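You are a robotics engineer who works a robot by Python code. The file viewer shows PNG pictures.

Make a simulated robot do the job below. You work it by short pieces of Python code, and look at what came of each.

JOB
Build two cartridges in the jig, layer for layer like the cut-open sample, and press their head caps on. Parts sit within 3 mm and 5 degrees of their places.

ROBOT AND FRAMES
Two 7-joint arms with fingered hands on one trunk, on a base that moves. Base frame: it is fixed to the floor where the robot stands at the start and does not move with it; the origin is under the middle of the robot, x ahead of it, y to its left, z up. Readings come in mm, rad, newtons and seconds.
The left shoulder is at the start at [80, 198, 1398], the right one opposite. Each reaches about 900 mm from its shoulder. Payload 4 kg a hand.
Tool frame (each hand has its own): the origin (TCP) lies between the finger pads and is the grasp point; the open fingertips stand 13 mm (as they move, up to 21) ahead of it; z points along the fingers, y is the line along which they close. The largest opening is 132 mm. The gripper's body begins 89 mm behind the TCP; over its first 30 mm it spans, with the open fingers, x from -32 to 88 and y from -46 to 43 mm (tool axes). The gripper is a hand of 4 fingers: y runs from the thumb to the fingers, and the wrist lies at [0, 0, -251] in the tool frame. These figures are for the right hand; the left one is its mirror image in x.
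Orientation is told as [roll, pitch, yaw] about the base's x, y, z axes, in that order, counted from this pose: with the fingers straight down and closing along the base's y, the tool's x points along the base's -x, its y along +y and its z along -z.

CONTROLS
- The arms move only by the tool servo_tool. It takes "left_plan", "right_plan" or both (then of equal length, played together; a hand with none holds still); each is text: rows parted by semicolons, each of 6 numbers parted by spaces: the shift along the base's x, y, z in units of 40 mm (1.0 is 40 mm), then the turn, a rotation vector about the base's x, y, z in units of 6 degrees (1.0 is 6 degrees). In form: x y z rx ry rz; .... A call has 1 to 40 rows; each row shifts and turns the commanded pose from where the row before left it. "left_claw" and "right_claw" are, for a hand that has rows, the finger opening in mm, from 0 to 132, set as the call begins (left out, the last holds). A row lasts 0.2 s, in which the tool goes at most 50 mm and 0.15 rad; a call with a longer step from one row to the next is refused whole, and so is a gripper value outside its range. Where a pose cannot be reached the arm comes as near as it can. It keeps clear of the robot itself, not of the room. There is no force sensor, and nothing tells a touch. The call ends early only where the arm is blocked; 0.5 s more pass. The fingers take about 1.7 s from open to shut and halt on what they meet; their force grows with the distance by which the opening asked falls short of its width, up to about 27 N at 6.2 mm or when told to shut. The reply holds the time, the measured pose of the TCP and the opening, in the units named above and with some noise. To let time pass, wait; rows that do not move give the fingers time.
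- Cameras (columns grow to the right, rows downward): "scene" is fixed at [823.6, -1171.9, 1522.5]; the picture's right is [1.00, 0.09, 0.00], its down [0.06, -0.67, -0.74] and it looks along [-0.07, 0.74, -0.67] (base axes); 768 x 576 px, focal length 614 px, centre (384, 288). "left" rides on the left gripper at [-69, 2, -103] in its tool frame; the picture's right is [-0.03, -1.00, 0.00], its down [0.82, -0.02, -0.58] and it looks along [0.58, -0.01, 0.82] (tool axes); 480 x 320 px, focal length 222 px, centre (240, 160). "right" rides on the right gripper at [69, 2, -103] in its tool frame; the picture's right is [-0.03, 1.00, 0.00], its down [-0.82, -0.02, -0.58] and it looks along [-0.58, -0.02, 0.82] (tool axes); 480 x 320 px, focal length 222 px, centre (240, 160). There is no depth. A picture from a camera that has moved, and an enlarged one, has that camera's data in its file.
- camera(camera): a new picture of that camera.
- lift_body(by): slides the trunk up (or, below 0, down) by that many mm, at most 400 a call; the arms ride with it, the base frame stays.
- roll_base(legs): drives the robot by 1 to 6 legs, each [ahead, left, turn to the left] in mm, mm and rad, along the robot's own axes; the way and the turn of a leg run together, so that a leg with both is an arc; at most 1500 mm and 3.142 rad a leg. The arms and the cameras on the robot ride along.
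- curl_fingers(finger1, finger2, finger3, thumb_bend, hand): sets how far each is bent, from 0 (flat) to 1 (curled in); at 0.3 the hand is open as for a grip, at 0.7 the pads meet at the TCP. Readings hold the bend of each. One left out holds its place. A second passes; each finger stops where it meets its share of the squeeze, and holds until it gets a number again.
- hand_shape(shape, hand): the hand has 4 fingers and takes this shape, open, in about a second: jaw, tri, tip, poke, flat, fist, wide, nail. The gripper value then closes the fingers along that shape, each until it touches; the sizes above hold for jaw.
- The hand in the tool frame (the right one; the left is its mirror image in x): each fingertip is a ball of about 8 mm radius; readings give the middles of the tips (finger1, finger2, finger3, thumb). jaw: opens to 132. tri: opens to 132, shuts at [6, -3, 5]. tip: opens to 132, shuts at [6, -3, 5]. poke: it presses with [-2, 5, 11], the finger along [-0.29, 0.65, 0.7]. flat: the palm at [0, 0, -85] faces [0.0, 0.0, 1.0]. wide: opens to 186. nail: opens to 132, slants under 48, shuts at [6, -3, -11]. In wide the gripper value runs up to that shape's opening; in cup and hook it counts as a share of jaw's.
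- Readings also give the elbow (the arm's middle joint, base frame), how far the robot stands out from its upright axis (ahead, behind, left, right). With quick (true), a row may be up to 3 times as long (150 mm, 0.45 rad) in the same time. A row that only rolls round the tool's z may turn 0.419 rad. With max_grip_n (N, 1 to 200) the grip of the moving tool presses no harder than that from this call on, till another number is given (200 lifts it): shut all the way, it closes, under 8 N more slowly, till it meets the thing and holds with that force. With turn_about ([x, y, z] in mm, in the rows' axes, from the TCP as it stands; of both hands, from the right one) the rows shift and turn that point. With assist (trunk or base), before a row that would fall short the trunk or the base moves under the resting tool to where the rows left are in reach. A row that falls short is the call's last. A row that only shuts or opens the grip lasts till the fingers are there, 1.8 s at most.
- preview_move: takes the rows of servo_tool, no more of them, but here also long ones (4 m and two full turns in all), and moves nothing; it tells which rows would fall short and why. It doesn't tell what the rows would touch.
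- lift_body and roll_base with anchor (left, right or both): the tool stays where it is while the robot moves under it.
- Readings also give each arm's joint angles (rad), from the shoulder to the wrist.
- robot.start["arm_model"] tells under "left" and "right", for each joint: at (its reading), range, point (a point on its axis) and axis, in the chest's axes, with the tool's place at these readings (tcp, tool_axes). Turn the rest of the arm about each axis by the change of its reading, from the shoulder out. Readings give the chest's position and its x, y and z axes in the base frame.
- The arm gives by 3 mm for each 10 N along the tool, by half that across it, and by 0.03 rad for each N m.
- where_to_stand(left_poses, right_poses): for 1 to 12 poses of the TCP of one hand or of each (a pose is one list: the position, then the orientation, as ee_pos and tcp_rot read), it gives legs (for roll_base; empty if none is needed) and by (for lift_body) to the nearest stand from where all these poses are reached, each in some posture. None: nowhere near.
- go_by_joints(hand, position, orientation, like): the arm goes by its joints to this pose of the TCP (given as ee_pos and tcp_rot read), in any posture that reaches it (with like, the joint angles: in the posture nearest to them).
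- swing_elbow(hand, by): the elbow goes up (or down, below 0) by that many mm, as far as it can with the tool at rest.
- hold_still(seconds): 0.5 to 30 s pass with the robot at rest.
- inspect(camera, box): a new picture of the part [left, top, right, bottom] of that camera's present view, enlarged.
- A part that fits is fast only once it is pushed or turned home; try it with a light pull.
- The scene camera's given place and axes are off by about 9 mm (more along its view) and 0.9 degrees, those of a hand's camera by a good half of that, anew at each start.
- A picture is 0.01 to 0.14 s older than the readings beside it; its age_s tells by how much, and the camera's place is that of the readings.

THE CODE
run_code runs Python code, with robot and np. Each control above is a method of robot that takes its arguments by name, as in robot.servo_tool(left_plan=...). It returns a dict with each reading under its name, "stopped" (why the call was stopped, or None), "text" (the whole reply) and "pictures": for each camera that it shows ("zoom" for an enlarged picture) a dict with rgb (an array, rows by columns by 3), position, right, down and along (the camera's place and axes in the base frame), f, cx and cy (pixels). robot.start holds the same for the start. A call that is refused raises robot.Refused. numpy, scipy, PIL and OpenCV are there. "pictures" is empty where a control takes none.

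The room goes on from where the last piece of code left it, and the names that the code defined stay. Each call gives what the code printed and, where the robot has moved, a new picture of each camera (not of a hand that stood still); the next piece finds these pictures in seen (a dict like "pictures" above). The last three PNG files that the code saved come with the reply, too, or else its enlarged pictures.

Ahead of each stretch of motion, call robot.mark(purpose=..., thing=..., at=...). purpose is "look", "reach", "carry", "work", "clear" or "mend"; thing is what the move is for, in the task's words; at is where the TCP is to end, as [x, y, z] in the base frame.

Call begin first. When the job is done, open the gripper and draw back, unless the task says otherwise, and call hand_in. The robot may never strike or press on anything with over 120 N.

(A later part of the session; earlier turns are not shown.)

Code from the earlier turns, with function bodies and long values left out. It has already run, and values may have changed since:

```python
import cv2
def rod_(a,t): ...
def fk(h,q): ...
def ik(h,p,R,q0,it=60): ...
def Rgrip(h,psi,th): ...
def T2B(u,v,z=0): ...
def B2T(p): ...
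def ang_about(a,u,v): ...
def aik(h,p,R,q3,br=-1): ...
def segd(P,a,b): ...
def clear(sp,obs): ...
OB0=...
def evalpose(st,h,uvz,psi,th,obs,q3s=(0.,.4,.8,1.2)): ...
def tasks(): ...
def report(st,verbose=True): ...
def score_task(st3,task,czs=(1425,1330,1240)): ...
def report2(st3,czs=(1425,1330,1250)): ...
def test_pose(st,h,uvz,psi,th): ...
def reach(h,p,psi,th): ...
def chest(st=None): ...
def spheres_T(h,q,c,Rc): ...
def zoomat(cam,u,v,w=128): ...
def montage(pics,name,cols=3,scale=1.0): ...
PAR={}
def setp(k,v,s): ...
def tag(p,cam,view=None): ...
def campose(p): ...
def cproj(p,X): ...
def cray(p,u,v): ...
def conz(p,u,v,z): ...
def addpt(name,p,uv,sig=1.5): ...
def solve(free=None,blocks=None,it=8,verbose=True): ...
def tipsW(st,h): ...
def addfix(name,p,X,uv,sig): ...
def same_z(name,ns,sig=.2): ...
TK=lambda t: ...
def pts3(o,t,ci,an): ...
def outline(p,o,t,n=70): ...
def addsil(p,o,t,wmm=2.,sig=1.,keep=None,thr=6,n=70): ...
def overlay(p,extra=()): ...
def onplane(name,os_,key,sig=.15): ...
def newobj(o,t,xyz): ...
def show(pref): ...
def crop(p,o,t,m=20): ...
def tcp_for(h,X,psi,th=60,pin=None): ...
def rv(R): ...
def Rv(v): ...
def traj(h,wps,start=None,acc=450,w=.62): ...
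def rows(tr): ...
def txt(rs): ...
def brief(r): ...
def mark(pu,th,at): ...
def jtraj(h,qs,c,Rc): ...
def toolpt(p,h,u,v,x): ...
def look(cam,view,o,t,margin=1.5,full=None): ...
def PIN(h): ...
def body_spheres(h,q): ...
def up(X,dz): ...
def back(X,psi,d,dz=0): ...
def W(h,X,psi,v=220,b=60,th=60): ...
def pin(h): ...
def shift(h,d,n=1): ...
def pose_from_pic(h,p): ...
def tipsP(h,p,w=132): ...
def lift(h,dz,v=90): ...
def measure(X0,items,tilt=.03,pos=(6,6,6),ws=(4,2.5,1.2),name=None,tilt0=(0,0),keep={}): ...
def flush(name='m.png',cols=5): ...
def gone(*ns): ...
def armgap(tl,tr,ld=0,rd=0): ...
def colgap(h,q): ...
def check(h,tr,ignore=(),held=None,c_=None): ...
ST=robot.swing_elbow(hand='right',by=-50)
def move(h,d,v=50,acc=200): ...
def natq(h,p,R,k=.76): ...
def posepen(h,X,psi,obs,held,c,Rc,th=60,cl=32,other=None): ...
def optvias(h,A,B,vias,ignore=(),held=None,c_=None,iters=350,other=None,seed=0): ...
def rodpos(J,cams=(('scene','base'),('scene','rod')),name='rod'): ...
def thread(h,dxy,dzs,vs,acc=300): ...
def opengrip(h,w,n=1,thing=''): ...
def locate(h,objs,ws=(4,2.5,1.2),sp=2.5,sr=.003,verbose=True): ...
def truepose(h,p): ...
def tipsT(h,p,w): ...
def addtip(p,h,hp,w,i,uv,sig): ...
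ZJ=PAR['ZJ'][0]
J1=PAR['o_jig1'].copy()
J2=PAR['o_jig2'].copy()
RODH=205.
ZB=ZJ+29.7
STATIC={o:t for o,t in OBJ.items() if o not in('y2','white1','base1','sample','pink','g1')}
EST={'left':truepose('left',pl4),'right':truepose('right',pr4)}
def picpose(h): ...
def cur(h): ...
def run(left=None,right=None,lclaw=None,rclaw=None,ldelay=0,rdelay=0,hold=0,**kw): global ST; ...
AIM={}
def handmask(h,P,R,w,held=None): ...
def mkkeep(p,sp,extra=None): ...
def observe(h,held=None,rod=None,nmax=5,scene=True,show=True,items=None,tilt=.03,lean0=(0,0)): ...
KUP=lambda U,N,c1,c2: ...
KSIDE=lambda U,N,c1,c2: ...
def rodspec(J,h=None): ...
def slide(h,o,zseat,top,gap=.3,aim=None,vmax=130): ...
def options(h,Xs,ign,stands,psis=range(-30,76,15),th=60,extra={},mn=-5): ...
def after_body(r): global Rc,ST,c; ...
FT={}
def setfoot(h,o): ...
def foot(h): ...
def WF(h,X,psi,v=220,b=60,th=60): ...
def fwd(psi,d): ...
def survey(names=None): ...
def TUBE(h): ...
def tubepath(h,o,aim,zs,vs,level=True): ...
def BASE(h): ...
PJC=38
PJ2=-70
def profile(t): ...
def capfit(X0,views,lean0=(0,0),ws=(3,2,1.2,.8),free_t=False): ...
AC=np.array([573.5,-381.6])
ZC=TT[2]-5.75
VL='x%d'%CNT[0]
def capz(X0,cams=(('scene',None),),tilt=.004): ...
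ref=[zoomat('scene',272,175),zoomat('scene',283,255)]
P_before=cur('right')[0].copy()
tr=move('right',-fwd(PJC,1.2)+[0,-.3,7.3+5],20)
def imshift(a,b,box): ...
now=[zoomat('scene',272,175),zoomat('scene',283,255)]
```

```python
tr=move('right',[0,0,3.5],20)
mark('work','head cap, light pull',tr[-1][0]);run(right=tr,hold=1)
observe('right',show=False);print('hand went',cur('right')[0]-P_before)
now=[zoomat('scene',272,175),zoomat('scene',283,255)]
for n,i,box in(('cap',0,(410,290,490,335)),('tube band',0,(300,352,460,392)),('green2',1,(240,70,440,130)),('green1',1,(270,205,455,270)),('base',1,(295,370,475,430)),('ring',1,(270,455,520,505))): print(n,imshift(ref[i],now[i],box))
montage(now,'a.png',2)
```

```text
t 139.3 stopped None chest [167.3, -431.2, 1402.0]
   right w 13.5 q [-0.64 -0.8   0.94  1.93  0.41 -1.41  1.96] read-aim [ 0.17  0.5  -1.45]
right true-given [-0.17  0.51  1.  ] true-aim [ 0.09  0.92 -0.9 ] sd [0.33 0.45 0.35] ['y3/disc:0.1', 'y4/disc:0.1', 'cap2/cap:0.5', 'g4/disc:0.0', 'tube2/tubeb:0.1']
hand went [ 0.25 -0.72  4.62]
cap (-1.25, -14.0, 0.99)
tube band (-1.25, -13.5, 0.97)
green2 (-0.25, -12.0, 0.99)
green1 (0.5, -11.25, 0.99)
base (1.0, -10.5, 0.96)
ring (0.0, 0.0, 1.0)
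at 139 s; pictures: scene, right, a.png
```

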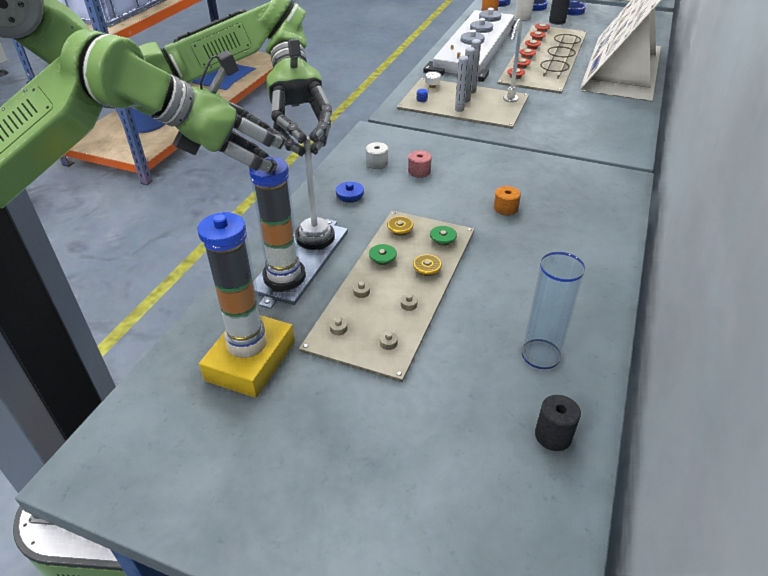

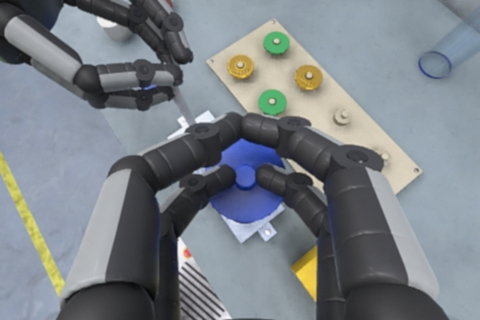

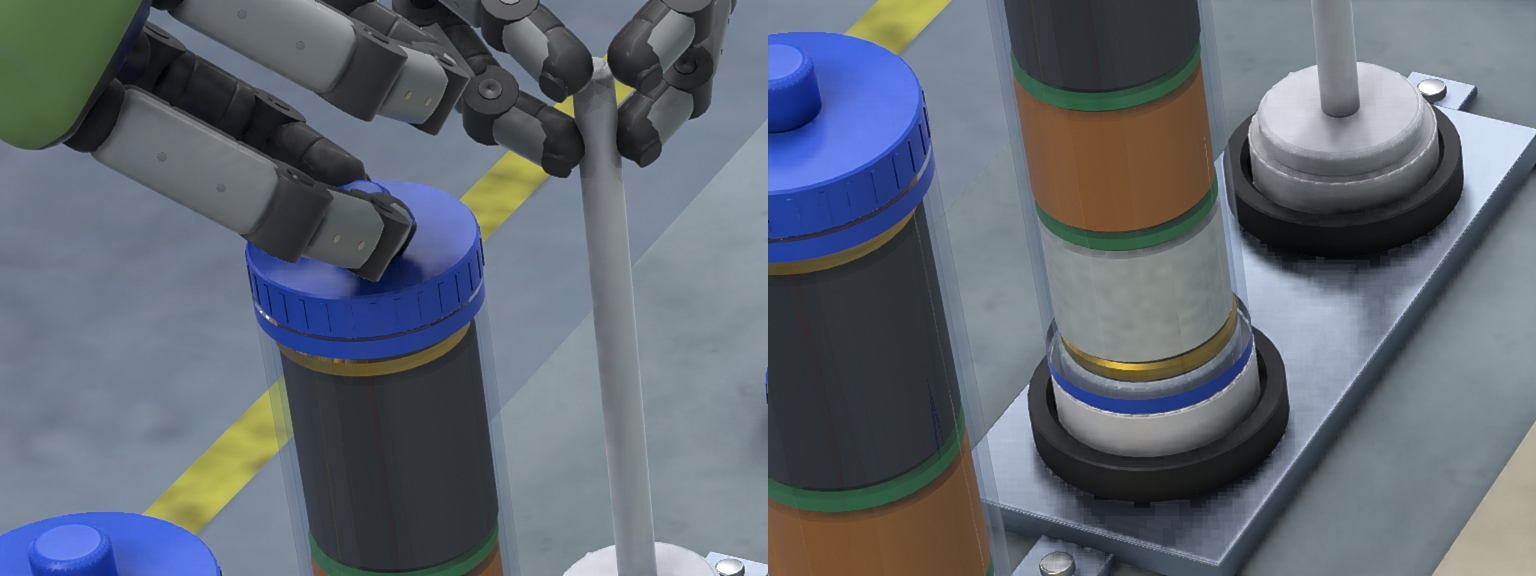

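```python
tr=move('right',[0,0,-7.8],20)
mark('work','first cartridge, set back in its ring',cur('right')[0]-[0,0,4.6]);run(right=tr)
observe('right',show=False);print('hand went',cur('right')[0]-P_before)
now=[zoomat('scene',272,175),zoomat('scene',283,255)]
for n,i,box in(('cap',0,(410,290,490,335)),('base',1,(295,370,475,430))): print(n,imshift(ref[i],now[i],box))
OB0['J1s']=(*B2T(J1)[:2],30,1046);OB0['J1']=(*B2T(J1)[:2],9,1058)
OB0['J2']=(*B2T(J2)[:2],7,1037);OB0['J2s']=(*B2T(J2)[:2],37,862)
c,Rc=chest()
for th in(50,42,35):
    print('black2 pick');options('right',[up(PAR['o_black2'],42)],['black2'],[(0,0,1300),(0,0,1250)],psis=range(10,51,10),th=th)
    print('black2 place');options('right',[[*J2[:2],z] for z in(1001,1085)],['J2','J2s'],[(0,0,1400)],psis=range(20,91,10),th=th)
    print('tube2 pick');options('right',[up(PAR['o_tube2'],161)],['black2','tube2'],[(0,0,1400),(0,0,1330)],psis=range(10,61,10),th=th)
    print('tube2 place');options('right',[[*J2[:2],z] for z in(1015,1205)],['J2','J2s'],[(0,0,1400)],psis=range(20,91,10),th=th)
print('tube2 by left');options('left',[up(PAR['o_tube2'],161)],['black2','tube2'],[(0,0,1400),(0,0,1330),(0,0,1280)],psis=range(-60,-19,10));options('left',[[*J2[:2],z] for z in(1015,1205)],['J2','J2s'],[(0,0,1400)],psis=range(-90,1,10))
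for n,dz in(('y3',3),('g3',3),('y4',3),('g4',3),('white2',27),('orange2',27),('cap2',26)):
    print(n);options('left',[up(PAR['o_'+n],dz)],[n],[(0,0,1400)]+([(0,0,1330)] if n=='orange2' else []),psis=range(-90,11,10),extra={'J2s':(*B2T(J2)[:2],27,960)})
```

```text
t 140.4 stopped None chest [166.5, -431.0, 1401.8]
   right w 13.5 q [-0.64 -0.81  0.93  1.93  0.4  -1.39  1.96] read-aim [-1.04 -0.21  3.01]
right true-given [0.05 0.24 0.08] true-aim [-0.98 -0.45  3.35] sd [0.33 0.45 0.36] ['y3/disc:0.0', 'y4/disc:0.1', 'cap2/cap:1.0', 'g4/disc:0.1', 'tube2/tubeb:0.0']
hand went [-0.72 -1.18  0.17]
cap (-3.75, 2.0, 0.99)
base (-0.75, 1.0, 0.99)
black2 pick
   50 (0, 0, 1300) 10:14sa/L633/0.7-0.7/1.2 20:44sa/L645/0.7-0.7/0.8
   50 (0, 0, 1250) 10:9sa/L615/0.9-0.9/1.4 20:21sa/L627/0.9-0.9/1.0 30:47sa/L645/1.0-1.0/0.7
black2 place
   50 (0, 0, 1400) 20:9J1/L414/1.4-1.6/2.6 30:11J1/L401/1.2-1.5/2.4 40:10J1/L394/1.2-1.5/2.1 50:5J1/L394/1.2-1.5/1.9 60:0J1/L401/1.3-1.5/1.7 80:-4J1/L434/1.5-1.8/1.4 90:1J1/L458/1.7-1.9/1.3
tube2 pick
   50 (0, 0, 1400) 10:39sa/L624/0.7-0.7/1.7 20:53sa/L629/0.7-0.7/1.3 30:74sa/L641/0.8-0.8/0.9
   50 (0, 0, 1330) 10:-1sa/L601/1.0-1.0/1.8 20:6sa/L606/1.0-1.0/1.5 30:24sa/L618/1.0-1.0/1.2 40:57sa/L636/1.1-1.1/0.9
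tube2 place
   50 (0, 0, 1400) 20:9J1/L407/1.4-2.1/2.7 30:11J1/L393/1.3-2.0/2.5 40:17J1/L386/1.2-2.0/2.3 50:18J1/L386/1.2-2.0/2.1 60:11J1/L394/1.3-2.0/2.0 70:4J1/L408/1.4-2.1/1.9 80:6J1/L427/1.6-2.2/1.8 90:15J1/L452/1.8-2.3/1.7
black2 pick
   42 (0, 0, 1300) 
   42 (0, 0, 1250) 10:8sa/L631/1.0-1.0/1.4 20:33sa/L642/1.0-1.0/1.1
black2 place
   42 (0, 0, 1400) 20:12J1/L421/1.6-1.9/2.7 30:15J1/L409/1.5-1.8/2.4 40:20J1/L404/1.4-1.7/2.2 50:18J1/L404/1.4-1.7/2.0 60:14J1/L410/1.5-1.8/1.8 70:9J1/L421/1.6-1.9/1.7 80:10J1/L438/1.7-2.0/1.5 90:16J1/L458/1.8-2.1/1.4
tube2 pick
   42 (0, 0, 1400) 10:85sa/L641/0.8-0.8/1.7 20:93sa/L645/0.8-0.8/1.4
   42 (0, 0, 1330) 10:37sa/L621/1.1-1.1/1.8 20:43sa/L625/1.1-1.1/1.5 30:64sa/L635/1.1-1.1/1.3
tube2 place
   42 (0, 0, 1400) 20:13J1/L415/1.6-2.3/2.8 30:17J1/L403/1.5-2.3/2.6 40:23J1/L397/1.5-2.3/2.5 50:30J1/L397/1.5-2.3/2.3 60:25J1/L403/1.5-2.3/2.2 70:20J1/L415/1.6-2.3/2.1 80:21J1/L432/1.7-2.4/2.0 90:28J1/L452/1.9-2.5/1.9
black2 pick
   35 (0, 0, 1300) 
   35 (0, 0, 1250) 
black2 place
   35 (0, 0, 1400) 20:15J1/L432/1.7-2.1/2.7 30:20J1/L423/1.7-2.0/2.5 40:27J1/L418/1.6-2.0/2.3 50:29J1/L418/1.6-2.0/2.1 60:27J1/L423/1.7-2.0/1.9 70:23J1/L433/1.7-2.1/1.8 80:24J1/L446/1.8-2.1/1.7 90:28J1/L463/1.9-2.2/1.6
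tube2 pick
   35 (0, 0, 1400) 
   35 (0, 0, 1330) 10:91sa/L642/1.1-1.1/1.8 20:97sa/L645/1.1-1.1/1.5
tube2 place
   35 (0, 0, 1400) 20:18J1/L427/1.8-2.6/3.0 30:22J1/L417/1.7-2.5/2.8 40:29J1/L412/1.7-2.5/2.6 50:38J1/L413/1.7-2.5/2.5 60:38J1/L418/1.7-2.5/2.4 70:35J1/L427/1.8-2.6/2.3 80:35J1/L441/1.9-2.7/2.2 90:40J1/L458/2.0-2.8/2.2
tube2 by left
   60 (0, 0, 1400) 
   60 (0, 0, 1330) -30:42J1/L636/0.6-0.6/1.2 -20:30J1/L633/0.5-0.5/1.8
   60 (0, 0, 1280) -40:37J1/L634/0.8-0.8/1.0 -30:12J1/L622/0.7-0.7/1.4 -20:0J1/L618/0.7-0.7/1.8
   60 (0, 0, 1400) -70:44J1/L414/2.3-2.8/1.9 -60:39J1/L384/2.1-2.5/1.7 -10:28J1/L287/0.8-1.6/1.9 0:18J1/L288/0.8-1.6/2.2
y3
   60 (0, 0, 1400) -60:39J2/L630/1.2-1.2/0.1 -50:23J2/L605/1.1-1.1/0.3 -40:-3J2/L585/0.8-0.8/0.4
g3
   60 (0, 0, 1400) -80:32J2/L629/1.7-1.7/0.1 -70:31J2/L602/1.6-1.6/0.2 -60:15J2/L576/1.4-1.4/0.3
y4
   60 (0, 0, 1400) -70:40ca/L642/1.6-1.6/0.0 -60:29ca/L614/1.5-1.5/0.2 -50:25ca/L588/1.4-1.4/0.3 -40:26ca/L564/1.2-1.2/0.3 -30:34ca/L544/0.9-0.9/0.4 -20:16J2/L528/0.7-0.7/0.5
g4
   60 (0, 0, 1400) -50:75ca/L638/1.2-1.2/0.1 -40:71ca/L614/1.0-1.0/0.2 -30:45J2/L594/0.8-0.8/0.3 -20:10J2/L579/0.6-0.6/0.5
white2
   60 (0, 0, 1400) -40:39pi/L640/1.7-1.7/0.0 -30:46pi/L612/1.6-1.6/0.2 -20:53pi/L585/1.4-1.4/0.3 -10:50ca/L561/1.2-1.2/0.4 0:43ca/L541/0.9-0.9/0.4 10:36ca/L526/0.7-0.7/0.6
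orange2
   60 (0, 0, 1400) 
   60 (0, 0, 1330) -10:67J2/L635/0.5-0.5/0.5 0:45J2/L626/0.4-0.4/1.0 10:24J2/L623/0.3-0.3/1.8
cap2
   60 (0, 0, 1400) -70:39wh/L622/2.1-2.1/0.2 -60:36wh/L596/2.0-2.0/0.3 -50:37wh/L570/1.9-1.9/0.3 -40:42wh/L545/1.7-1.7/0.3 -30:50wh/L521/1.5-1.5/0.3 -20:57wh/L500/1.2-1.2/0.3 -10:63wh/L483/1.0-1.0/0.4
at 140 s; pictures: scene, right, 1634_zoom.png, 1635_zoom.png, 1636_zoom.png
```

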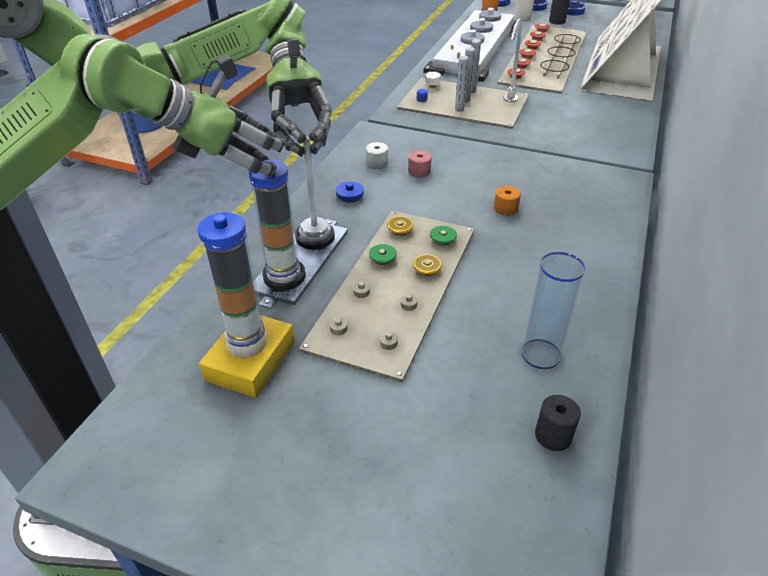

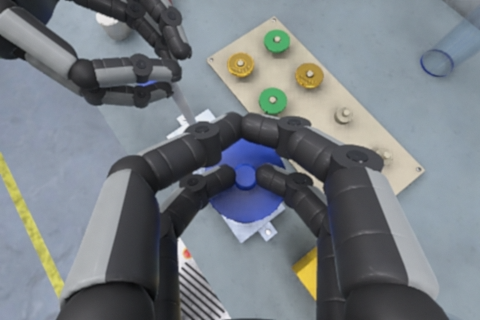

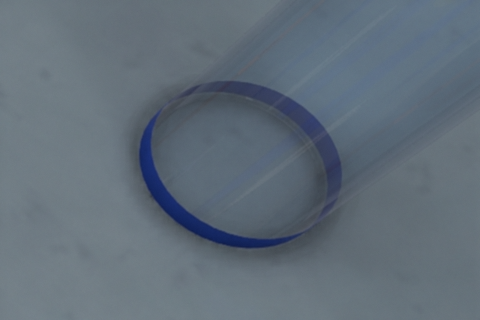

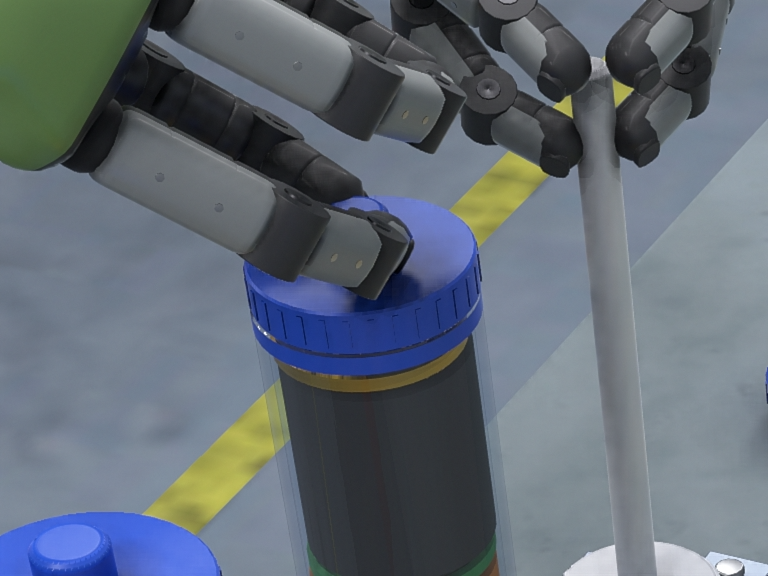

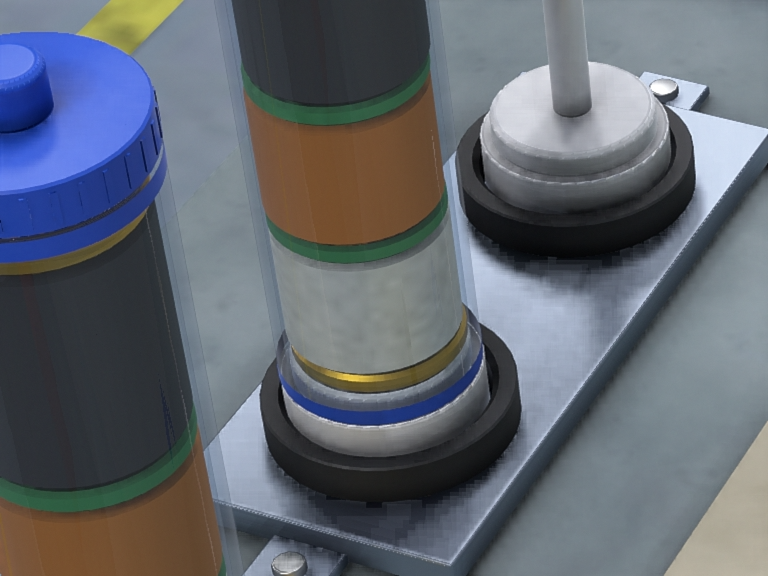

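```python
r=robot.camera(camera='scene')
from PIL import Image
Image.fromarray(r['pictures']['scene']['rgb']).resize((1536,1152),Image.LANCZOS).save('s.png')
print(r['text'][:3000])
```

```text
taken
at 140 s; pictures: s.png
```

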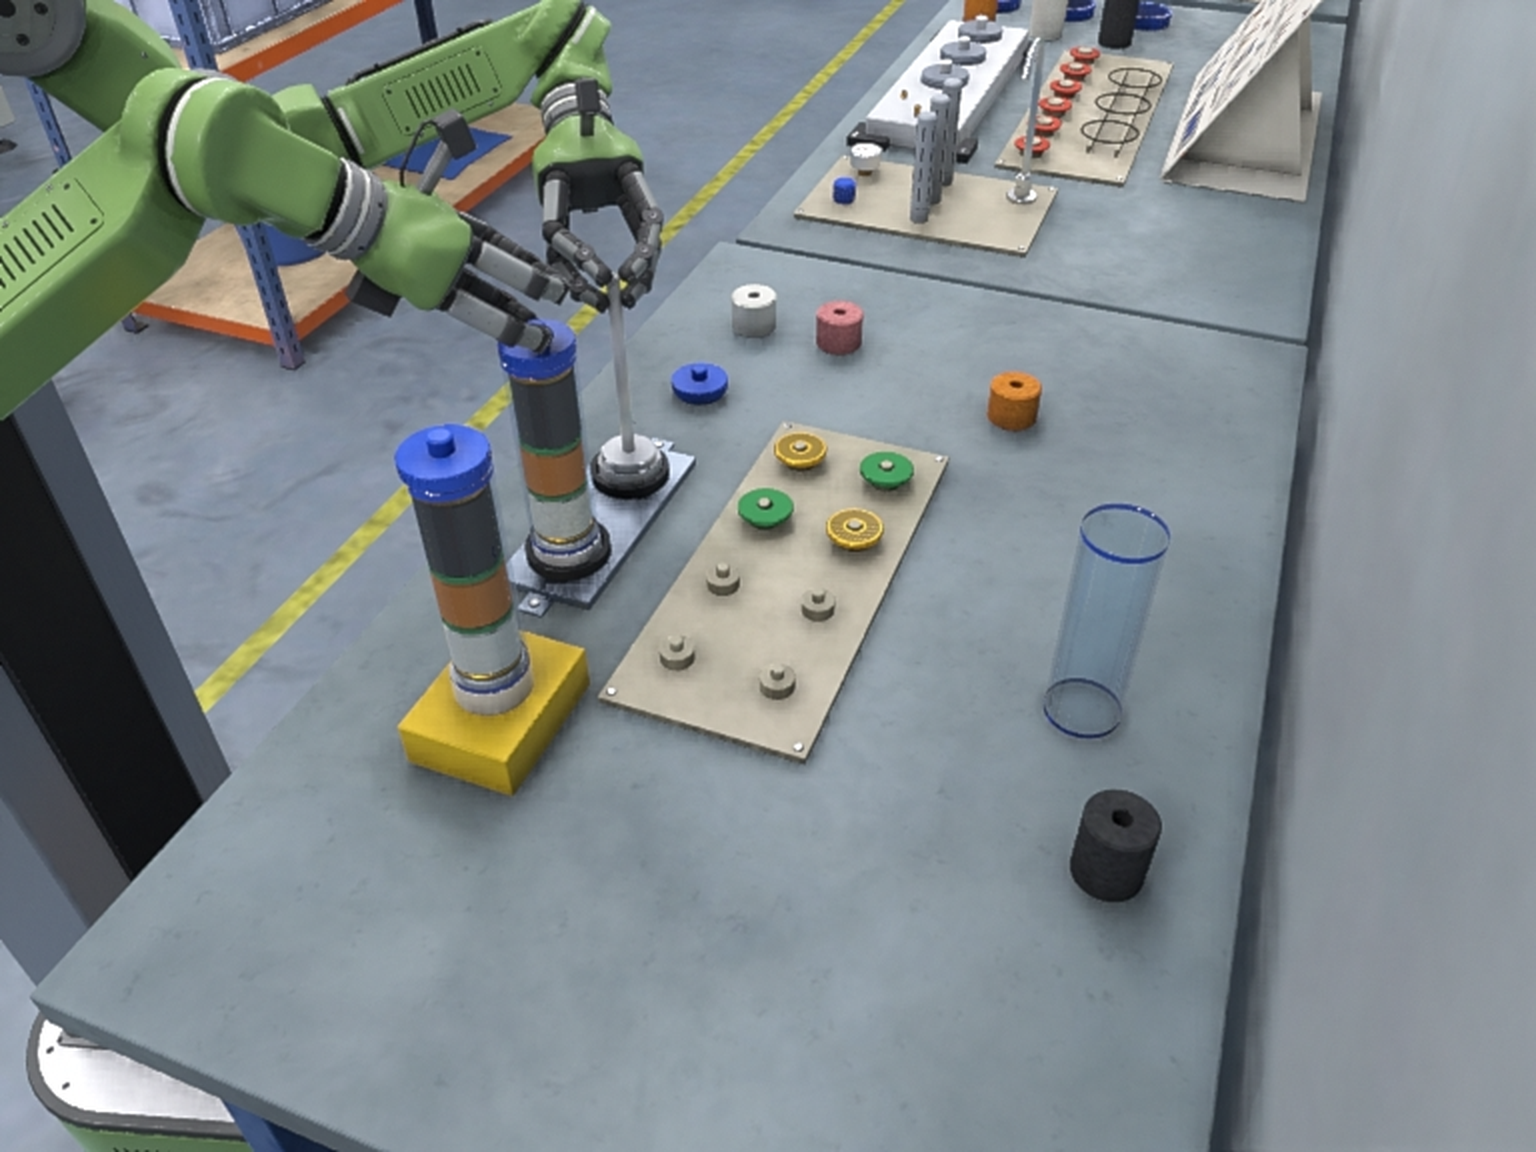

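```python
for h in ('left','right'): print(h,cur(h)[0],pin(h),AIM.get(h),ST[h+'_width'],ST[h+'_joint angles'])
print(chest())
```

```text
left [ 610.73 -269.63 1033.13] [ 609.12 -265.39 1015.01] [ 610.36 -269.78 1032.2 ] 4.5 [0.513, -0.463, 0.922, 1.358, 1.957, -2.33, 0.997]
right [ 579.68 -376.87 1070.43] [ 573.6  -381.67 1053.43] [ 580.66 -376.42 1067.08] 13.5 [-0.635, -0.806, 0.929, 1.925, 0.398, -1.389, 1.955]
(array([ 166.5, -431. , 1401.8]), array([[ 1.  , -0.01,  0.  ],
       [ 0.01,  1.  ,  0.  ],
       [-0.  , -0.  ,  1.  ]]))
at 140 s; pictures: none, as the robot has not moved
```

```python
S=robot.camera(camera='scene')['pictures']['scene'];survey();print()
print(J2,PJ2,ZJ,RODH,ZB)
c,Rc=chest()
Xk=up(PAR['o_black2'],42);Xo=up(PAR['o_orange2'],27)
for th in (50,45):
    print('black2');options('right',[Xk,back(Xk,20,22,10)],['black2'],[(0,0,1330),(0,0,1300),(0,0,1280),(0,0,1250)],psis=range(5,36,5),th=th)
for th in (60,50):
    print('orange2');options('left',[Xo,back(Xo,-10,22,10)],['orange2'],[(0,0,1360),(0,0,1330),(0,0,1300),(0,0,1280)],psis=range(-45,10,10),th=th)
print('J2 left');options('left',[up(J2,RODH+7+45),up(J2,RODH+10),up(J2,110)],['J2','J2s'],[(0,0,1400),(0,0,1360),(0,0,1330),(0,0,1300)],psis=range(-85,-40,5),th=60)
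```

```text
g3 [0. 0.] 70; y3 [-0.  0.] 70; y4 [-0.  0.] 70; g4 [-0. -0.] 70; white2 [-0.  -0.2] 70; orange2 [ 0.  -0.1] 70; black2 [0. 0.] 70; cap2 [-0.  0.] 70; tube2 [-0. -0.] 70; jig1 [ 0.  -0.1] 50; jig2 [ 0.  -0.3] 52; 
[ 608.13 -266.96  831.82] -70 831.8197019978312 205.0 861.5197019978312
black2
   50 (0, 0, 1330) 5:7sa/L643/0.5-0.7/1.4
   50 (0, 0, 1300) 5:4sa/L630/0.6-0.8/1.5 10:13sa/L633/0.7-0.8/1.3 15:21sa/L639/0.7-0.9/1.1 20:31sa/L645/0.7-0.9/1.0
   50 (0, 0, 1280) 5:0sa/L622/0.8-0.9/1.5 10:10sa/L626/0.8-0.9/1.3 15:20sa/L631/0.8-0.9/1.2 20:29sa/L638/0.8-1.0/1.0
   50 (0, 0, 1250) 5:0sa/L611/0.9-1.0/1.6 10:9sa/L615/0.9-1.0/1.4 15:15sa/L620/0.9-1.0/1.3 20:21sa/L627/0.9-1.1/1.2 25:30sa/L635/1.0-1.1/1.0 30:39sa/L645/1.0-1.1/0.9
black2
   45 (0, 0, 1330) 
   45 (0, 0, 1300) 5:5sa/L638/0.7-0.9/1.5 10:13sa/L642/0.7-0.9/1.4
   45 (0, 0, 1280) 5:3sa/L631/0.8-1.0/1.6 10:11sa/L634/0.8-1.0/1.4 15:20sa/L639/0.9-1.0/1.3 20:28sa/L645/0.8-1.0/1.1
   45 (0, 0, 1250) 5:-1sa/L621/1.0-1.1/1.6 10:5sa/L624/1.0-1.1/1.5 15:14sa/L629/1.0-1.1/1.4 20:23sa/L635/1.0-1.1/1.2 25:29sa/L643/1.0-1.2/1.1
orange2
   60 (0, 0, 1360) 5:40J2/L640/0.1-0.3/1.3
   60 (0, 0, 1330) -15:77pi/L643/0.6-0.7/0.6 -5:56J2/L630/0.4-0.5/0.9 5:35J2/L623/0.3-0.4/1.4
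   60 (0, 0, 1300) -15:75J2/L628/0.7-0.8/0.7 -5:55J2/L614/0.5-0.6/1.1 5:36J2/L608/0.5-0.6/1.5
   60 (0, 0, 1280) -25:68pi/L639/0.9-1.0/0.6 -15:75J2/L618/0.8-0.8/0.8 -5:56J2/L604/0.6-0.7/1.1 5:37J2/L598/0.5-0.6/1.6
orange2
   50 (0, 0, 1360) 5:47J2/L645/0.4-0.6/1.5
   50 (0, 0, 1330) -5:57J2/L635/0.6-0.7/1.2 5:38J2/L630/0.5-0.7/1.6
   50 (0, 0, 1300) -15:72J2/L633/0.8-0.9/1.0 -5:50J2/L621/0.7-0.8/1.3 5:30J2/L616/0.7-0.8/1.6
   50 (0, 0, 1280) -25:87pi/L642/0.9-1.1/0.8 -15:69J2/L625/0.9-1.0/1.1 -5:48J2/L613/0.8-0.9/1.4 5:29J2/L607/0.8-0.9/1.7
J2 left
   60 (0, 0, 1400) -80:51J1/L487/2.4-2.8/1.5 -75:47J1/L474/2.2-2.6/1.4 -70:44J1/L460/2.1-2.5/1.3 -65:42J1/L447/2.0-2.4/1.2 -60:39J1/L434/1.9-2.2/1.2
   60 (0, 0, 1360) -75:47J1/L448/2.3-2.7/1.6 -70:44J1/L434/2.2-2.6/1.5 -65:42J1/L420/2.1-2.4/1.4 -60:39J1/L406/2.0-2.3/1.4
   60 (0, 0, 1330) -75:48J1/L430/2.4-2.8/1.8 -70:44J1/L415/2.3-2.7/1.7 -65:42J1/L401/2.2-2.5/1.6 -60:39J1/L386/2.1-2.4/1.5
   60 (0, 0, 1300) -70:44J1/L399/2.4-2.7/1.8 -65:42J1/L383/2.2-2.6/1.7 -60:39J1/L368/2.1-2.5/1.7
at 140 s; pictures: 1648_zoom.png, 1649_zoom.png, 1650_zoom.png
```

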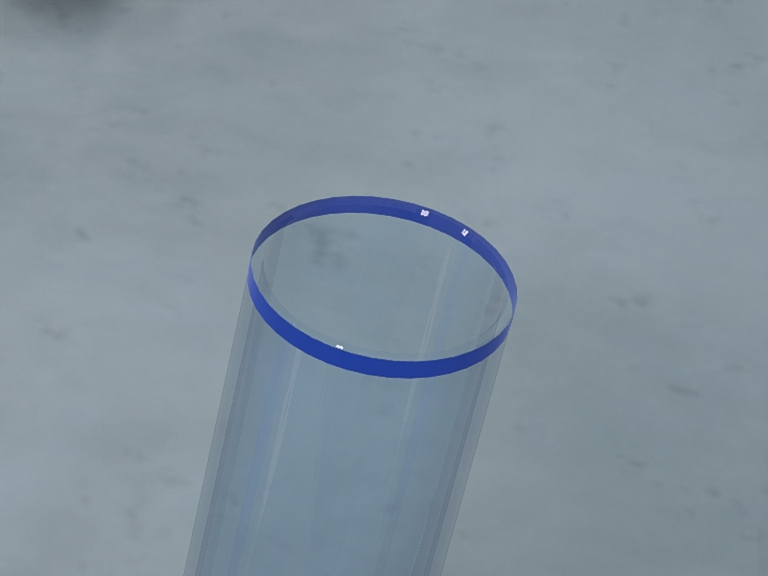

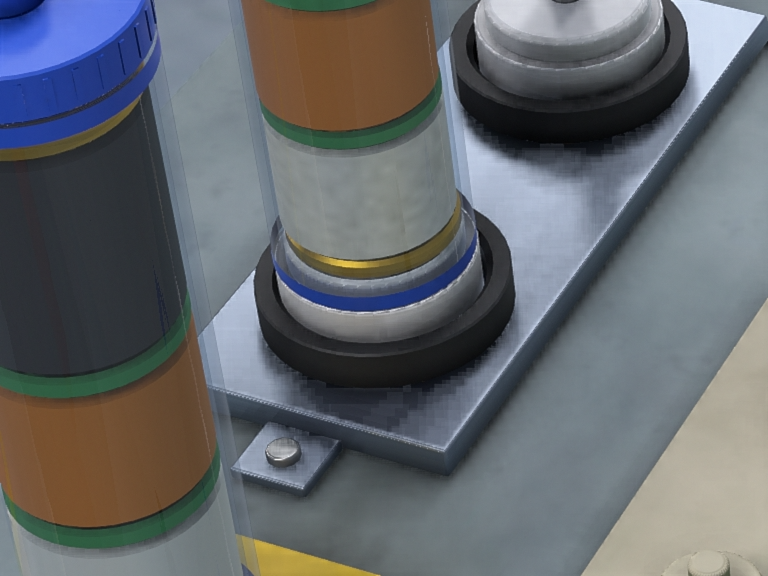

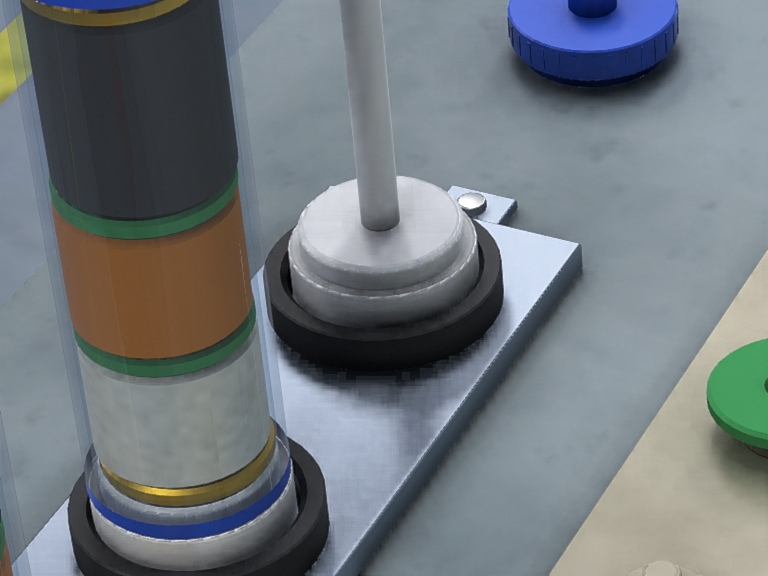

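```python
def occl(h,pose,targets,cc=None):
    c,Rc=chest();cc=c if cc is None else cc
    q=natq(h,Rc.T@(pose[0]-cc),Rc.T@pose[1])
    if q is None: print('noIK');return
    sp=body_spheres(h,q);P=sp[:,:3]@Rc.T+cc;C=np.array([823.6,-1171.9,1522.5]);out=[]
    for n,X in targets.items():
        d=X-C;t=np.clip((P-C)@d/(d@d),0,1);g=(np.linalg.norm(P-(C+t[:,None]*d),axis=1)-sp[:,3]).min();out.append('%s:%d'%(n,g))
    print(' '.join(out))
TG={'J2lo':up(J2,30),'J2mid':up(J2,110),'J2hi':up(J2,215),'J2top':up(J2,270),'y4':PAR['o_y4'],'g3':PAR['o_g3'],'g4':PAR['o_g4'],'y3':PAR['o_y3'],'w2':PAR['o_white2'],'o2':PAR['o_orange2']}
for X,psi,th in [(back(Xk,18,60,135),18,45),(back(Xk,18,25,130),18,45),(np.array([915,-765,1000.]),18,45),(np.array([940,-720,1000.]),15,45),(np.array([900,-700,960.]),15,45)]:
    print(X);occl('right',tcp_for('right',X,psi,th),TG)
print('place by right');
for th in (50,45,42,38): options('right',[up(J2,RODH+7+42),np.r_[J2[:2],958.9+42]],['J2','J2s'],[(0,0,1400),(0,0,1340),(0,0,1280)],psis=range(20,71,10),th=th)
```

```text
[ 944.98 -686.65  998.7 ]
J2lo:-28 J2mid:0 J2hi:43 J2top:69 y4:-45 g3:-48 g4:-12 y3:-32 w2:5 o2:37
[ 978.27 -675.84  993.7 ]
J2lo:-43 J2mid:-16 J2hi:32 J2top:59 y4:-36 g3:-22 g4:-45 y3:-37 w2:11 o2:13
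[ 915. -765. 1000.]
J2lo:-1 J2mid:26 J2hi:66 J2top:88 y4:10 g3:-15 g4:31 y3:10 w2:45 o2:70
[ 940. -720. 1000.]
J2lo:-25 J2mid:6 J2hi:52 J2top:77 y4:-29 g3:-56 g4:-2 y3:-24 w2:15 o2:51
[ 900. -700.  960.]
J2lo:-12 J2mid:20 J2hi:67 J2top:94 y4:12 g3:-15 g4:41 y3:9 w2:45 o2:67
place by right
   50 (0, 0, 1400) 20:9J1/L414/1.4-1.6/2.6 30:11J1/L401/1.2-1.5/2.4 40:9J1/L394/1.2-1.5/2.1 50:5J1/L394/1.2-1.5/1.9 60:0J1/L401/1.3-1.5/1.7
   50 (0, 0, 1340) 20:9J1/L386/1.6-1.9/2.6 30:11J1/L371/1.4-1.8/2.4 40:10J1/L363/1.4-1.7/2.2 50:5J1/L364/1.4-1.7/2.0 60:0J1/L372/1.5-1.8/1.8
   50 (0, 0, 1280) 20:9J1/L365/1.8-2.1/2.7 30:11J1/L349/1.7-2.0/2.5 40:10J1/L341/1.6-2.0/2.3 50:5J1/L341/1.6-2.0/2.1 60:0J1/L350/1.7-2.0/2.0
   45 (0, 0, 1400) 20:11J1/L418/1.5-1.8/2.6 30:13J1/L405/1.4-1.7/2.4 40:16J1/L399/1.3-1.6/2.2 50:13J1/L399/1.3-1.6/2.0 60:9J1/L406/1.4-1.7/1.8 70:2J1/L418/1.5-1.8/1.6
   45 (0, 0, 1340) 20:11J1/L392/1.7-2.0/2.7 30:13J1/L378/1.6-1.9/2.5 40:16J1/L372/1.6-1.9/2.3 50:13J1/L372/1.6-1.9/2.1 60:9J1/L379/1.6-1.9/1.9 70:3J1/L392/1.7-2.0/1.8
   45 (0, 0, 1280) 20:11J1/L373/1.9-2.2/2.7 30:13J1/L360/1.8-2.2/2.6 40:16J1/L353/1.8-2.2/2.4 50:14J1/L353/1.8-2.2/2.2 60:9J1/L360/1.8-2.2/2.1 70:3J1/L374/1.9-2.2/2.0
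   42 (0, 0, 1400) 20:12J1/L421/1.6-1.9/2.7 30:15J1/L410/1.5-1.8/2.4 40:20J1/L404/1.4-1.7/2.2 50:18J1/L404/1.4-1.7/2.0 60:14J1/L410/1.5-1.8/1.8 70:9J1/L422/1.6-1.9/1.7
   42 (0, 0, 1340) 20:12J1/L396/1.8-2.1/2.7 30:15J1/L384/1.7-2.0/2.5 40:20J1/L378/1.6-2.0/2.3 50:18J1/L378/1.7-2.0/2.1 60:14J1/L385/1.7-2.0/2.0 70:9J1/L397/1.8-2.1/1.9
   42 (0, 0, 1280) 20:12J1/L380/2.0-2.3/2.8 30:15J1/L367/1.9-2.3/2.6 40:21J1/L361/1.9-2.3/2.5 50:18J1/L361/1.9-2.3/2.3 60:14J1/L368/1.9-2.3/2.2 70:9J1/L380/2.0-2.3/2.1
   38 (0, 0, 1400) 20:14J1/L427/1.7-2.0/2.7 30:18J1/L417/1.6-1.9/2.5 40:25J1/L411/1.6-1.9/2.3 50:25J1/L412/1.6-1.9/2.1 60:21J1/L417/1.6-1.9/1.9 70:17J1/L427/1.7-2.0/1.7
   38 (0, 0, 1340) 20:14J1/L404/1.9-2.2/2.8 30:18J1/L393/1.8-2.2/2.6 40:25J1/L388/1.8-2.1/2.4 50:25J1/L388/1.8-2.1/2.2 60:21J1/L394/1.8-2.2/2.1 70:17J1/L405/1.9-2.2/1.9
   38 (0, 0, 1280) 20:14J1/L390/2.1-2.5/2.9 30:18J1/L378/2.0-2.4/2.7 40:25J1/L373/2.0-2.4/2.6 50:25J1/L373/2.0-2.4/2.4 60:21J1/L379/2.1-2.4/2.3 70:17J1/L390/2.1-2.5/2.2
at 140 s; pictures: none, as the robot has not moved
```

```python
pr=AIM['right']+cur('right')[1]@PIN('right');print(pr)
Pr,Rr=cur('right');Pl,Rl=cur('left')
# after the release the right arm relaxes to about its present true pose
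tR=traj('right',[W('right',up(pin('right'),38),38,120,25,50),W('right',(660,-450,1118),32,220,60,48),W('right',(755,-565,1122),22,235,80,46),W('right',(915,-770,1000),18,235,0,45)])
check('right',tR,ignore=());
check('right',tR[3:],ignore=()) if False else None
Y4=up(PAR['o_y4'],2.8);psY=-55
pl=pin('left')
tL=traj('left',[W('left',back(pl,-70,42,6),-70,140,28),W('left',back(Y4,psY,50,70),psY,235,50),W('left',back(Y4,psY,18,12),psY,120,0)])
check('left',tL,ignore=());armgap(tL,tR)
c,Rc=chest()
for h,t in(('left',tL),('right',tR)):
    print([ (round(x[0]),x[1]) for x in [clear(spheres_T(h,natq(h,Rc.T@(p-c),Rc.T@R),c,Rc),OB0) for p,R in t]])
```

```text
[ 574.58 -381.22 1050.08]
right 16 rows; least clearance 7 J1s at 0 held (999, None)
   every row is in reach
   col 98 98 96 85 71 56 42 33 43 61 81 101 125 147 171 185 190 
   q2 -1.1 -1.0 -0.8 -0.6 -0.4 -0.2 0.1 0.4 0.5 0.5 | q5 0.4 0.4 0.6 0.8 0.8 0.9 0.9 0.9 0.9 0.9 | q6 -1.2 -1.4 -1.6 -1.7 -1.8 -1.7 -1.6 -1.4 -1.3 -1.3
left 10 rows; least clearance 8 J2 at 3 held (999, None)
   every row is in reach
   col 34 34 36 49 66 82 104 119 126 134 138 
   q2 -0.5 -0.5 -0.3 -0.1 0.1 0.1 0.1 | q5 1.9 2.0 1.8 1.6 1.6 1.5 1.5 | q6 -2.3 -2.4 -2.2 -1.8 -1.6 -1.5 -1.5
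arm gap (35, 0)
[(26, 'J2'), (27, 'J2'), (29, 'J2'), (8, 'J2'), (13, 'J2'), (39, 'J2'), (63, 'J2'), (68, 'J2s'), (52, 'cap2'), (35, 'cap2'), (30, 'cap2')]
[(7, 'J1s'), (12, 'J1s'), (31, 'J1s'), (34, 'J1'), (50, 'J1'), (77, 'J1s'), (89, 'sample'), (95, 'sample'), (91, 'sample'), (80, 'sample'), (73, 'sample'), (70, 'sample'), (73, 'sample'), (83, 'sample'), (96, 'sample'), (106, 'sample'), (109, 'sample')]
at 140 s; pictures: scene
```

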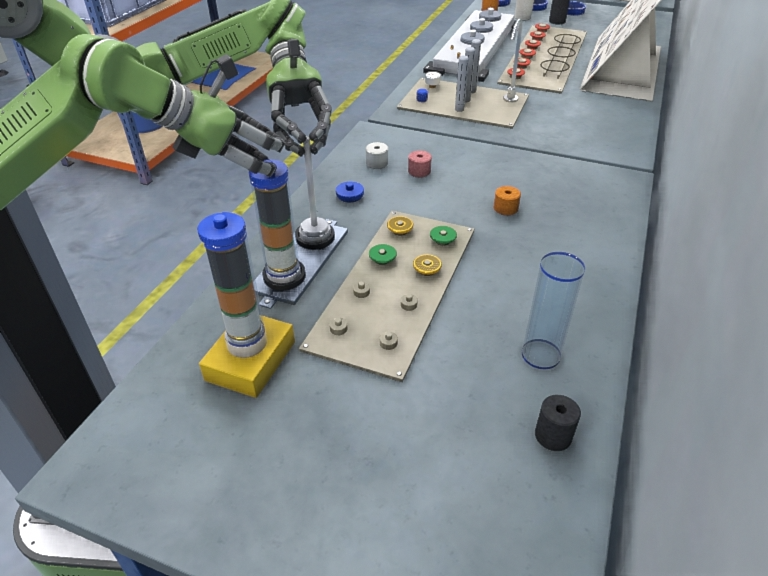

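```python
mark('clear','head cap and base',cur('right')[0])
run(left=shift('left',[0,0,0],2),right=shift('right',[0,0,3],1),lclaw=68,rclaw=68,hold=1,max_grip_n=13)
tR=traj('right',[W('right',up(pin('right'),38),38,120,25,50),W('right',(660,-450,1118),32,220,60,48),W('right',(755,-565,1122),22,235,80,46),W('right',(915,-770,1000),18,235,0,45)])
tL=traj('left',[W('left',back(pin('left'),-70,58,4),-70,150,30),W('left',back(Y4,psY,50,70),psY,235,50),W('left',back(Y4,psY,18,12),psY,120,0)])
print([round(clear(spheres_T('left',natq('left',Rc.T@(p-c),Rc.T@R),c,Rc),OB0)[0]) for p,R in tL])
mark('reach','gold disc',tL[-1][0]);run(left=tL,right=tR)
o=observe('left',held=('disc',PAR['o_y4']),tilt=.003);print(PAR['o_y4']);flush()
```

```text
t 141.5 stopped None chest [166.6, -430.9, 1401.7]
   left w 65.2 q [ 0.51 -0.46  0.92  1.36  1.96 -2.33  1.  ] read-aim [ 0.66  0.8  -0.12]
   right w 68.0 q [-0.64 -0.81  0.94  1.92  0.4  -1.4   1.96] read-aim [ 0.24  0.9  -1.12]
[26, 27, 30, 26, 15, 37, 62, 69, 54, 36, 30]
t 145.2 stopped None chest [169.7, -432.2, 1401.1]
   left w 67.5 q [ 0.45  0.15  0.39  0.78  1.55 -1.58  0.32] read-aim [-1.61  0.47 -0.25]
   right w 67.6 q [ 0.39  0.45  0.55  0.71  0.9  -1.31  1.16] read-aim [-0.18 -0.97 -1.32]
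left true-given [ 0.62 -1.69  0.08] true-aim [-1.04 -1.07  0.07] sd [0.23 0.19 0.14] ['g4/disc:0.1', 'y3/disc:0.1', 'g3/disc:0.1', 'h100/disc:0.1', 'h100/disc:0.0']
   held [ 764.87 -230.    841.53] lean [0.01 0.01] sd [0.09 0.1  0.11]
   pin-held [-11.38  13.62  14.96]
[ 764.89 -230.08  841.61]
at 145 s; pictures: scene, right, left, m.png
```

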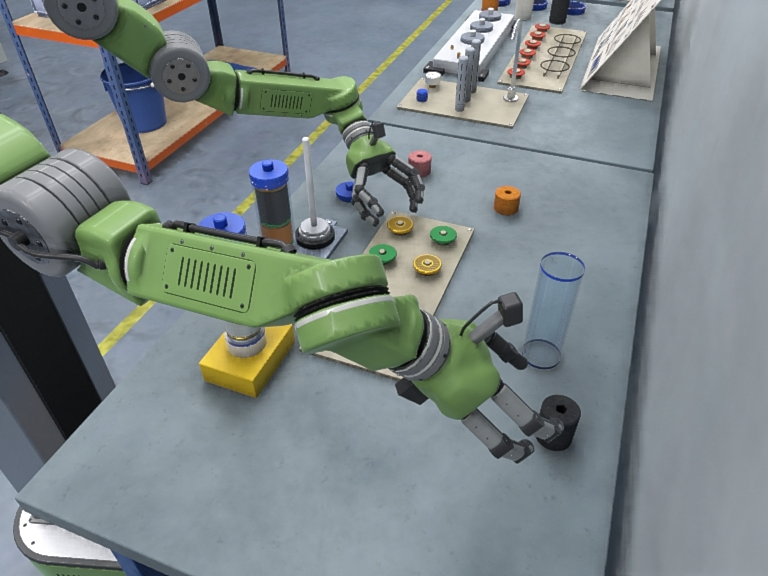

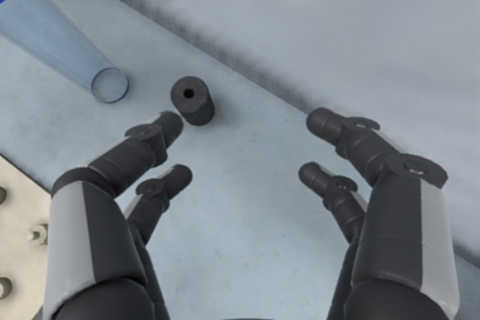

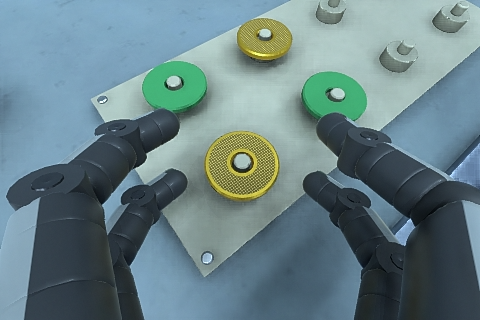

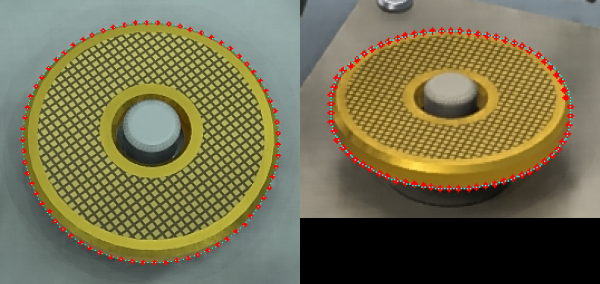

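```python
def grasp(h,o,dz,psi,w,thing,th=60,grip=13,deep=.7):
    X=o['held'][:3]+[0,0,dz]+fwd(psi,deep)
    tr=traj(h,[W(h,X,psi,60,0,th)],acc=300);mark('reach',thing,tr[-1][0]);run(**{h:tr})
    run(**{h:shift(h,[0,0,0],1),h[0]+'claw':w},max_grip_n=grip);setfoot(h,o)
def rowclear(h,tr,ign=()):
    c,Rc=chest();obs={k:v for k,v in OB0.items() if k not in ign};out=[]
    for p,R in tr:
        q=natq(h,Rc.T@(p-c),Rc.T@R);out.append('--' if q is None else '%d%s'%tuple(clear(spheres_T(h,q,c,Rc),obs)))
    print(' '.join(out))
J2m=np.array([608.6,-266.8,ZJ]);HOV=up(J2m,RODH+7)
def tohover(h,F,psi,th=60,via=None,H=None,psiH=PJ2):
    H=HOV if H is None else H
    u=(F[:2]-H[:2])/np.linalg.norm(F[:2]-H[:2]);D=np.linalg.norm(F[:2]-H[:2])
    wp=[WF(h,up(F,22),psi,70,8,th)]+(via or [WF(h,np.r_[F[:2]-u*D*.15,H[2]-60],psi+(psiH-psi)*.3,235,70,th)])+[WF(h,np.r_[H[:2]+u*55,H[2]+14],psiH,220,30,th),WF(h,H,psiH,110,0,th)]
    return traj(h,wp)
# dry run of the carry, from the planned grasp pose
sv=EST['left'];EST['left']=tcp_for('left',Y4+fwd(psY,.7),psY);setfoot('left',o)
t=tohover('left',foot('left'),psY);check('left',t,held=(26,3));EST['left']=sv
print([np.round(p+R@FT['left']).tolist() for p,R in t])
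```

```text
left 11 rows; least clearance 10 J2 at 8 held (7, 'J2')
   every row is in reach
   col 144 141 134 123 111 100 91 78 64 49 37 31 
   q2 0.2 0.1 -0.0 -0.1 -0.3 -0.5 -0.5 | q5 1.5 1.5 1.6 1.7 2.0 2.0 2.0 | q6 -1.5 -1.5 -1.7 -2.0 -2.3 -2.4 -2.4
[[765.0, -230.0, 842.0], [765.0, -230.0, 849.0], [764.0, -230.0, 864.0], [759.0, -231.0, 892.0], [751.0, -233.0, 933.0], [737.0, -237.0, 973.0], [714.0, -242.0, 1008.0], [686.0, -249.0, 1036.0], [657.0, -255.0, 1052.0], [634.0, -261.0, 1051.0], [616.0, -265.0, 1046.0], [609.0, -267.0, 1044.0]]
at 145 s; pictures: scene
```

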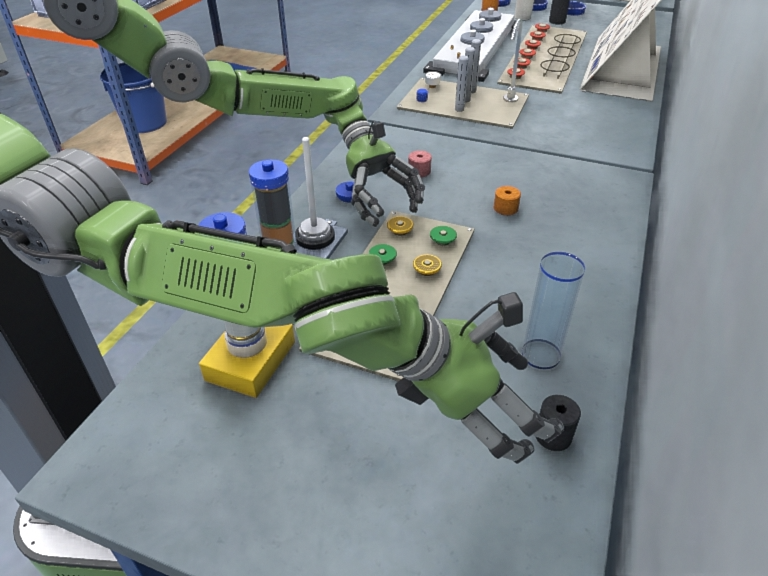

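```python
def tohover(h,F,psi,th=60,via=None,H=None,psiH=PJ2):
    H=HOV if H is None else H
    u=(F[:2]-H[:2])/np.linalg.norm(F[:2]-H[:2]);D=np.linalg.norm(F[:2]-H[:2])
    wp=[WF(h,up(F,22),psi,70,8,th)]+(via or [WF(h,np.r_[F[:2]-u*D*.12,H[2]-45],psi+(psiH-psi)*.3,235,70,th)])+[WF(h,np.r_[H[:2]+u*62,H[2]+24],psiH,220,30,th),WF(h,H,psiH,110,0,th)]
    return traj(h,wp)
grasp('left',o,2.8,psY,43,'gold disc');STATIC.pop('y4')
t=tohover('left',foot('left'),psY);rowclear('left',t)
mark('carry','gold disc',t[-1][0]);run(left=t)
o=observe('left',held=('disc',foot('left')),rod=rodspec(J2m));flush()
```

```text
t 146.4 stopped None chest [169.8, -432.2, 1401.1]
   left w 67.5 q [ 0.41  0.22  0.33  0.72  1.54 -1.5   0.26] read-aim [ 1.66  0.48 -0.01]
t 147.9 stopped None chest [169.8, -432.2, 1401.1]
   left w 44.8 q [ 0.41  0.22  0.33  0.72  1.54 -1.5   0.26] read-aim [0.9  0.35 0.03]
27cap2 33cap2 47cap2 73J2s 68J2 57J2 42J2 27J2 19J2 13J2 21J2 27J2
t 150.6 stopped None chest [169.3, -433.0, 1400.4]
   left w 44.1 q [ 0.51 -0.54  1.09  1.31  2.   -2.37  1.07] read-aim [1.84 0.47 0.45]
left true-given [-1.34 -0.42 -1.03] true-aim [ 1.32  0.41 -0.19] sd [0.28 0.49 0.26] ['tube2/tubeb:0.0', 'jig2/ring:0.0', 'h101/disc:0.1', 'h101/disc:0.1', 'r101/rod:0.2', 'r101/base:0.0']
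   held [ 610.36 -266.13 1043.63] lean [-0.18  1.16] sd [0.18 0.31 0.18]
   rod [ 608.42 -266.93  831.82] lean [-0.01 -0.  ] sd [0.18 0.65 0.1 ]
   pin-held [ 0.78 -0.93  2.81]
at 151 s; pictures: scene, left, m.png
```

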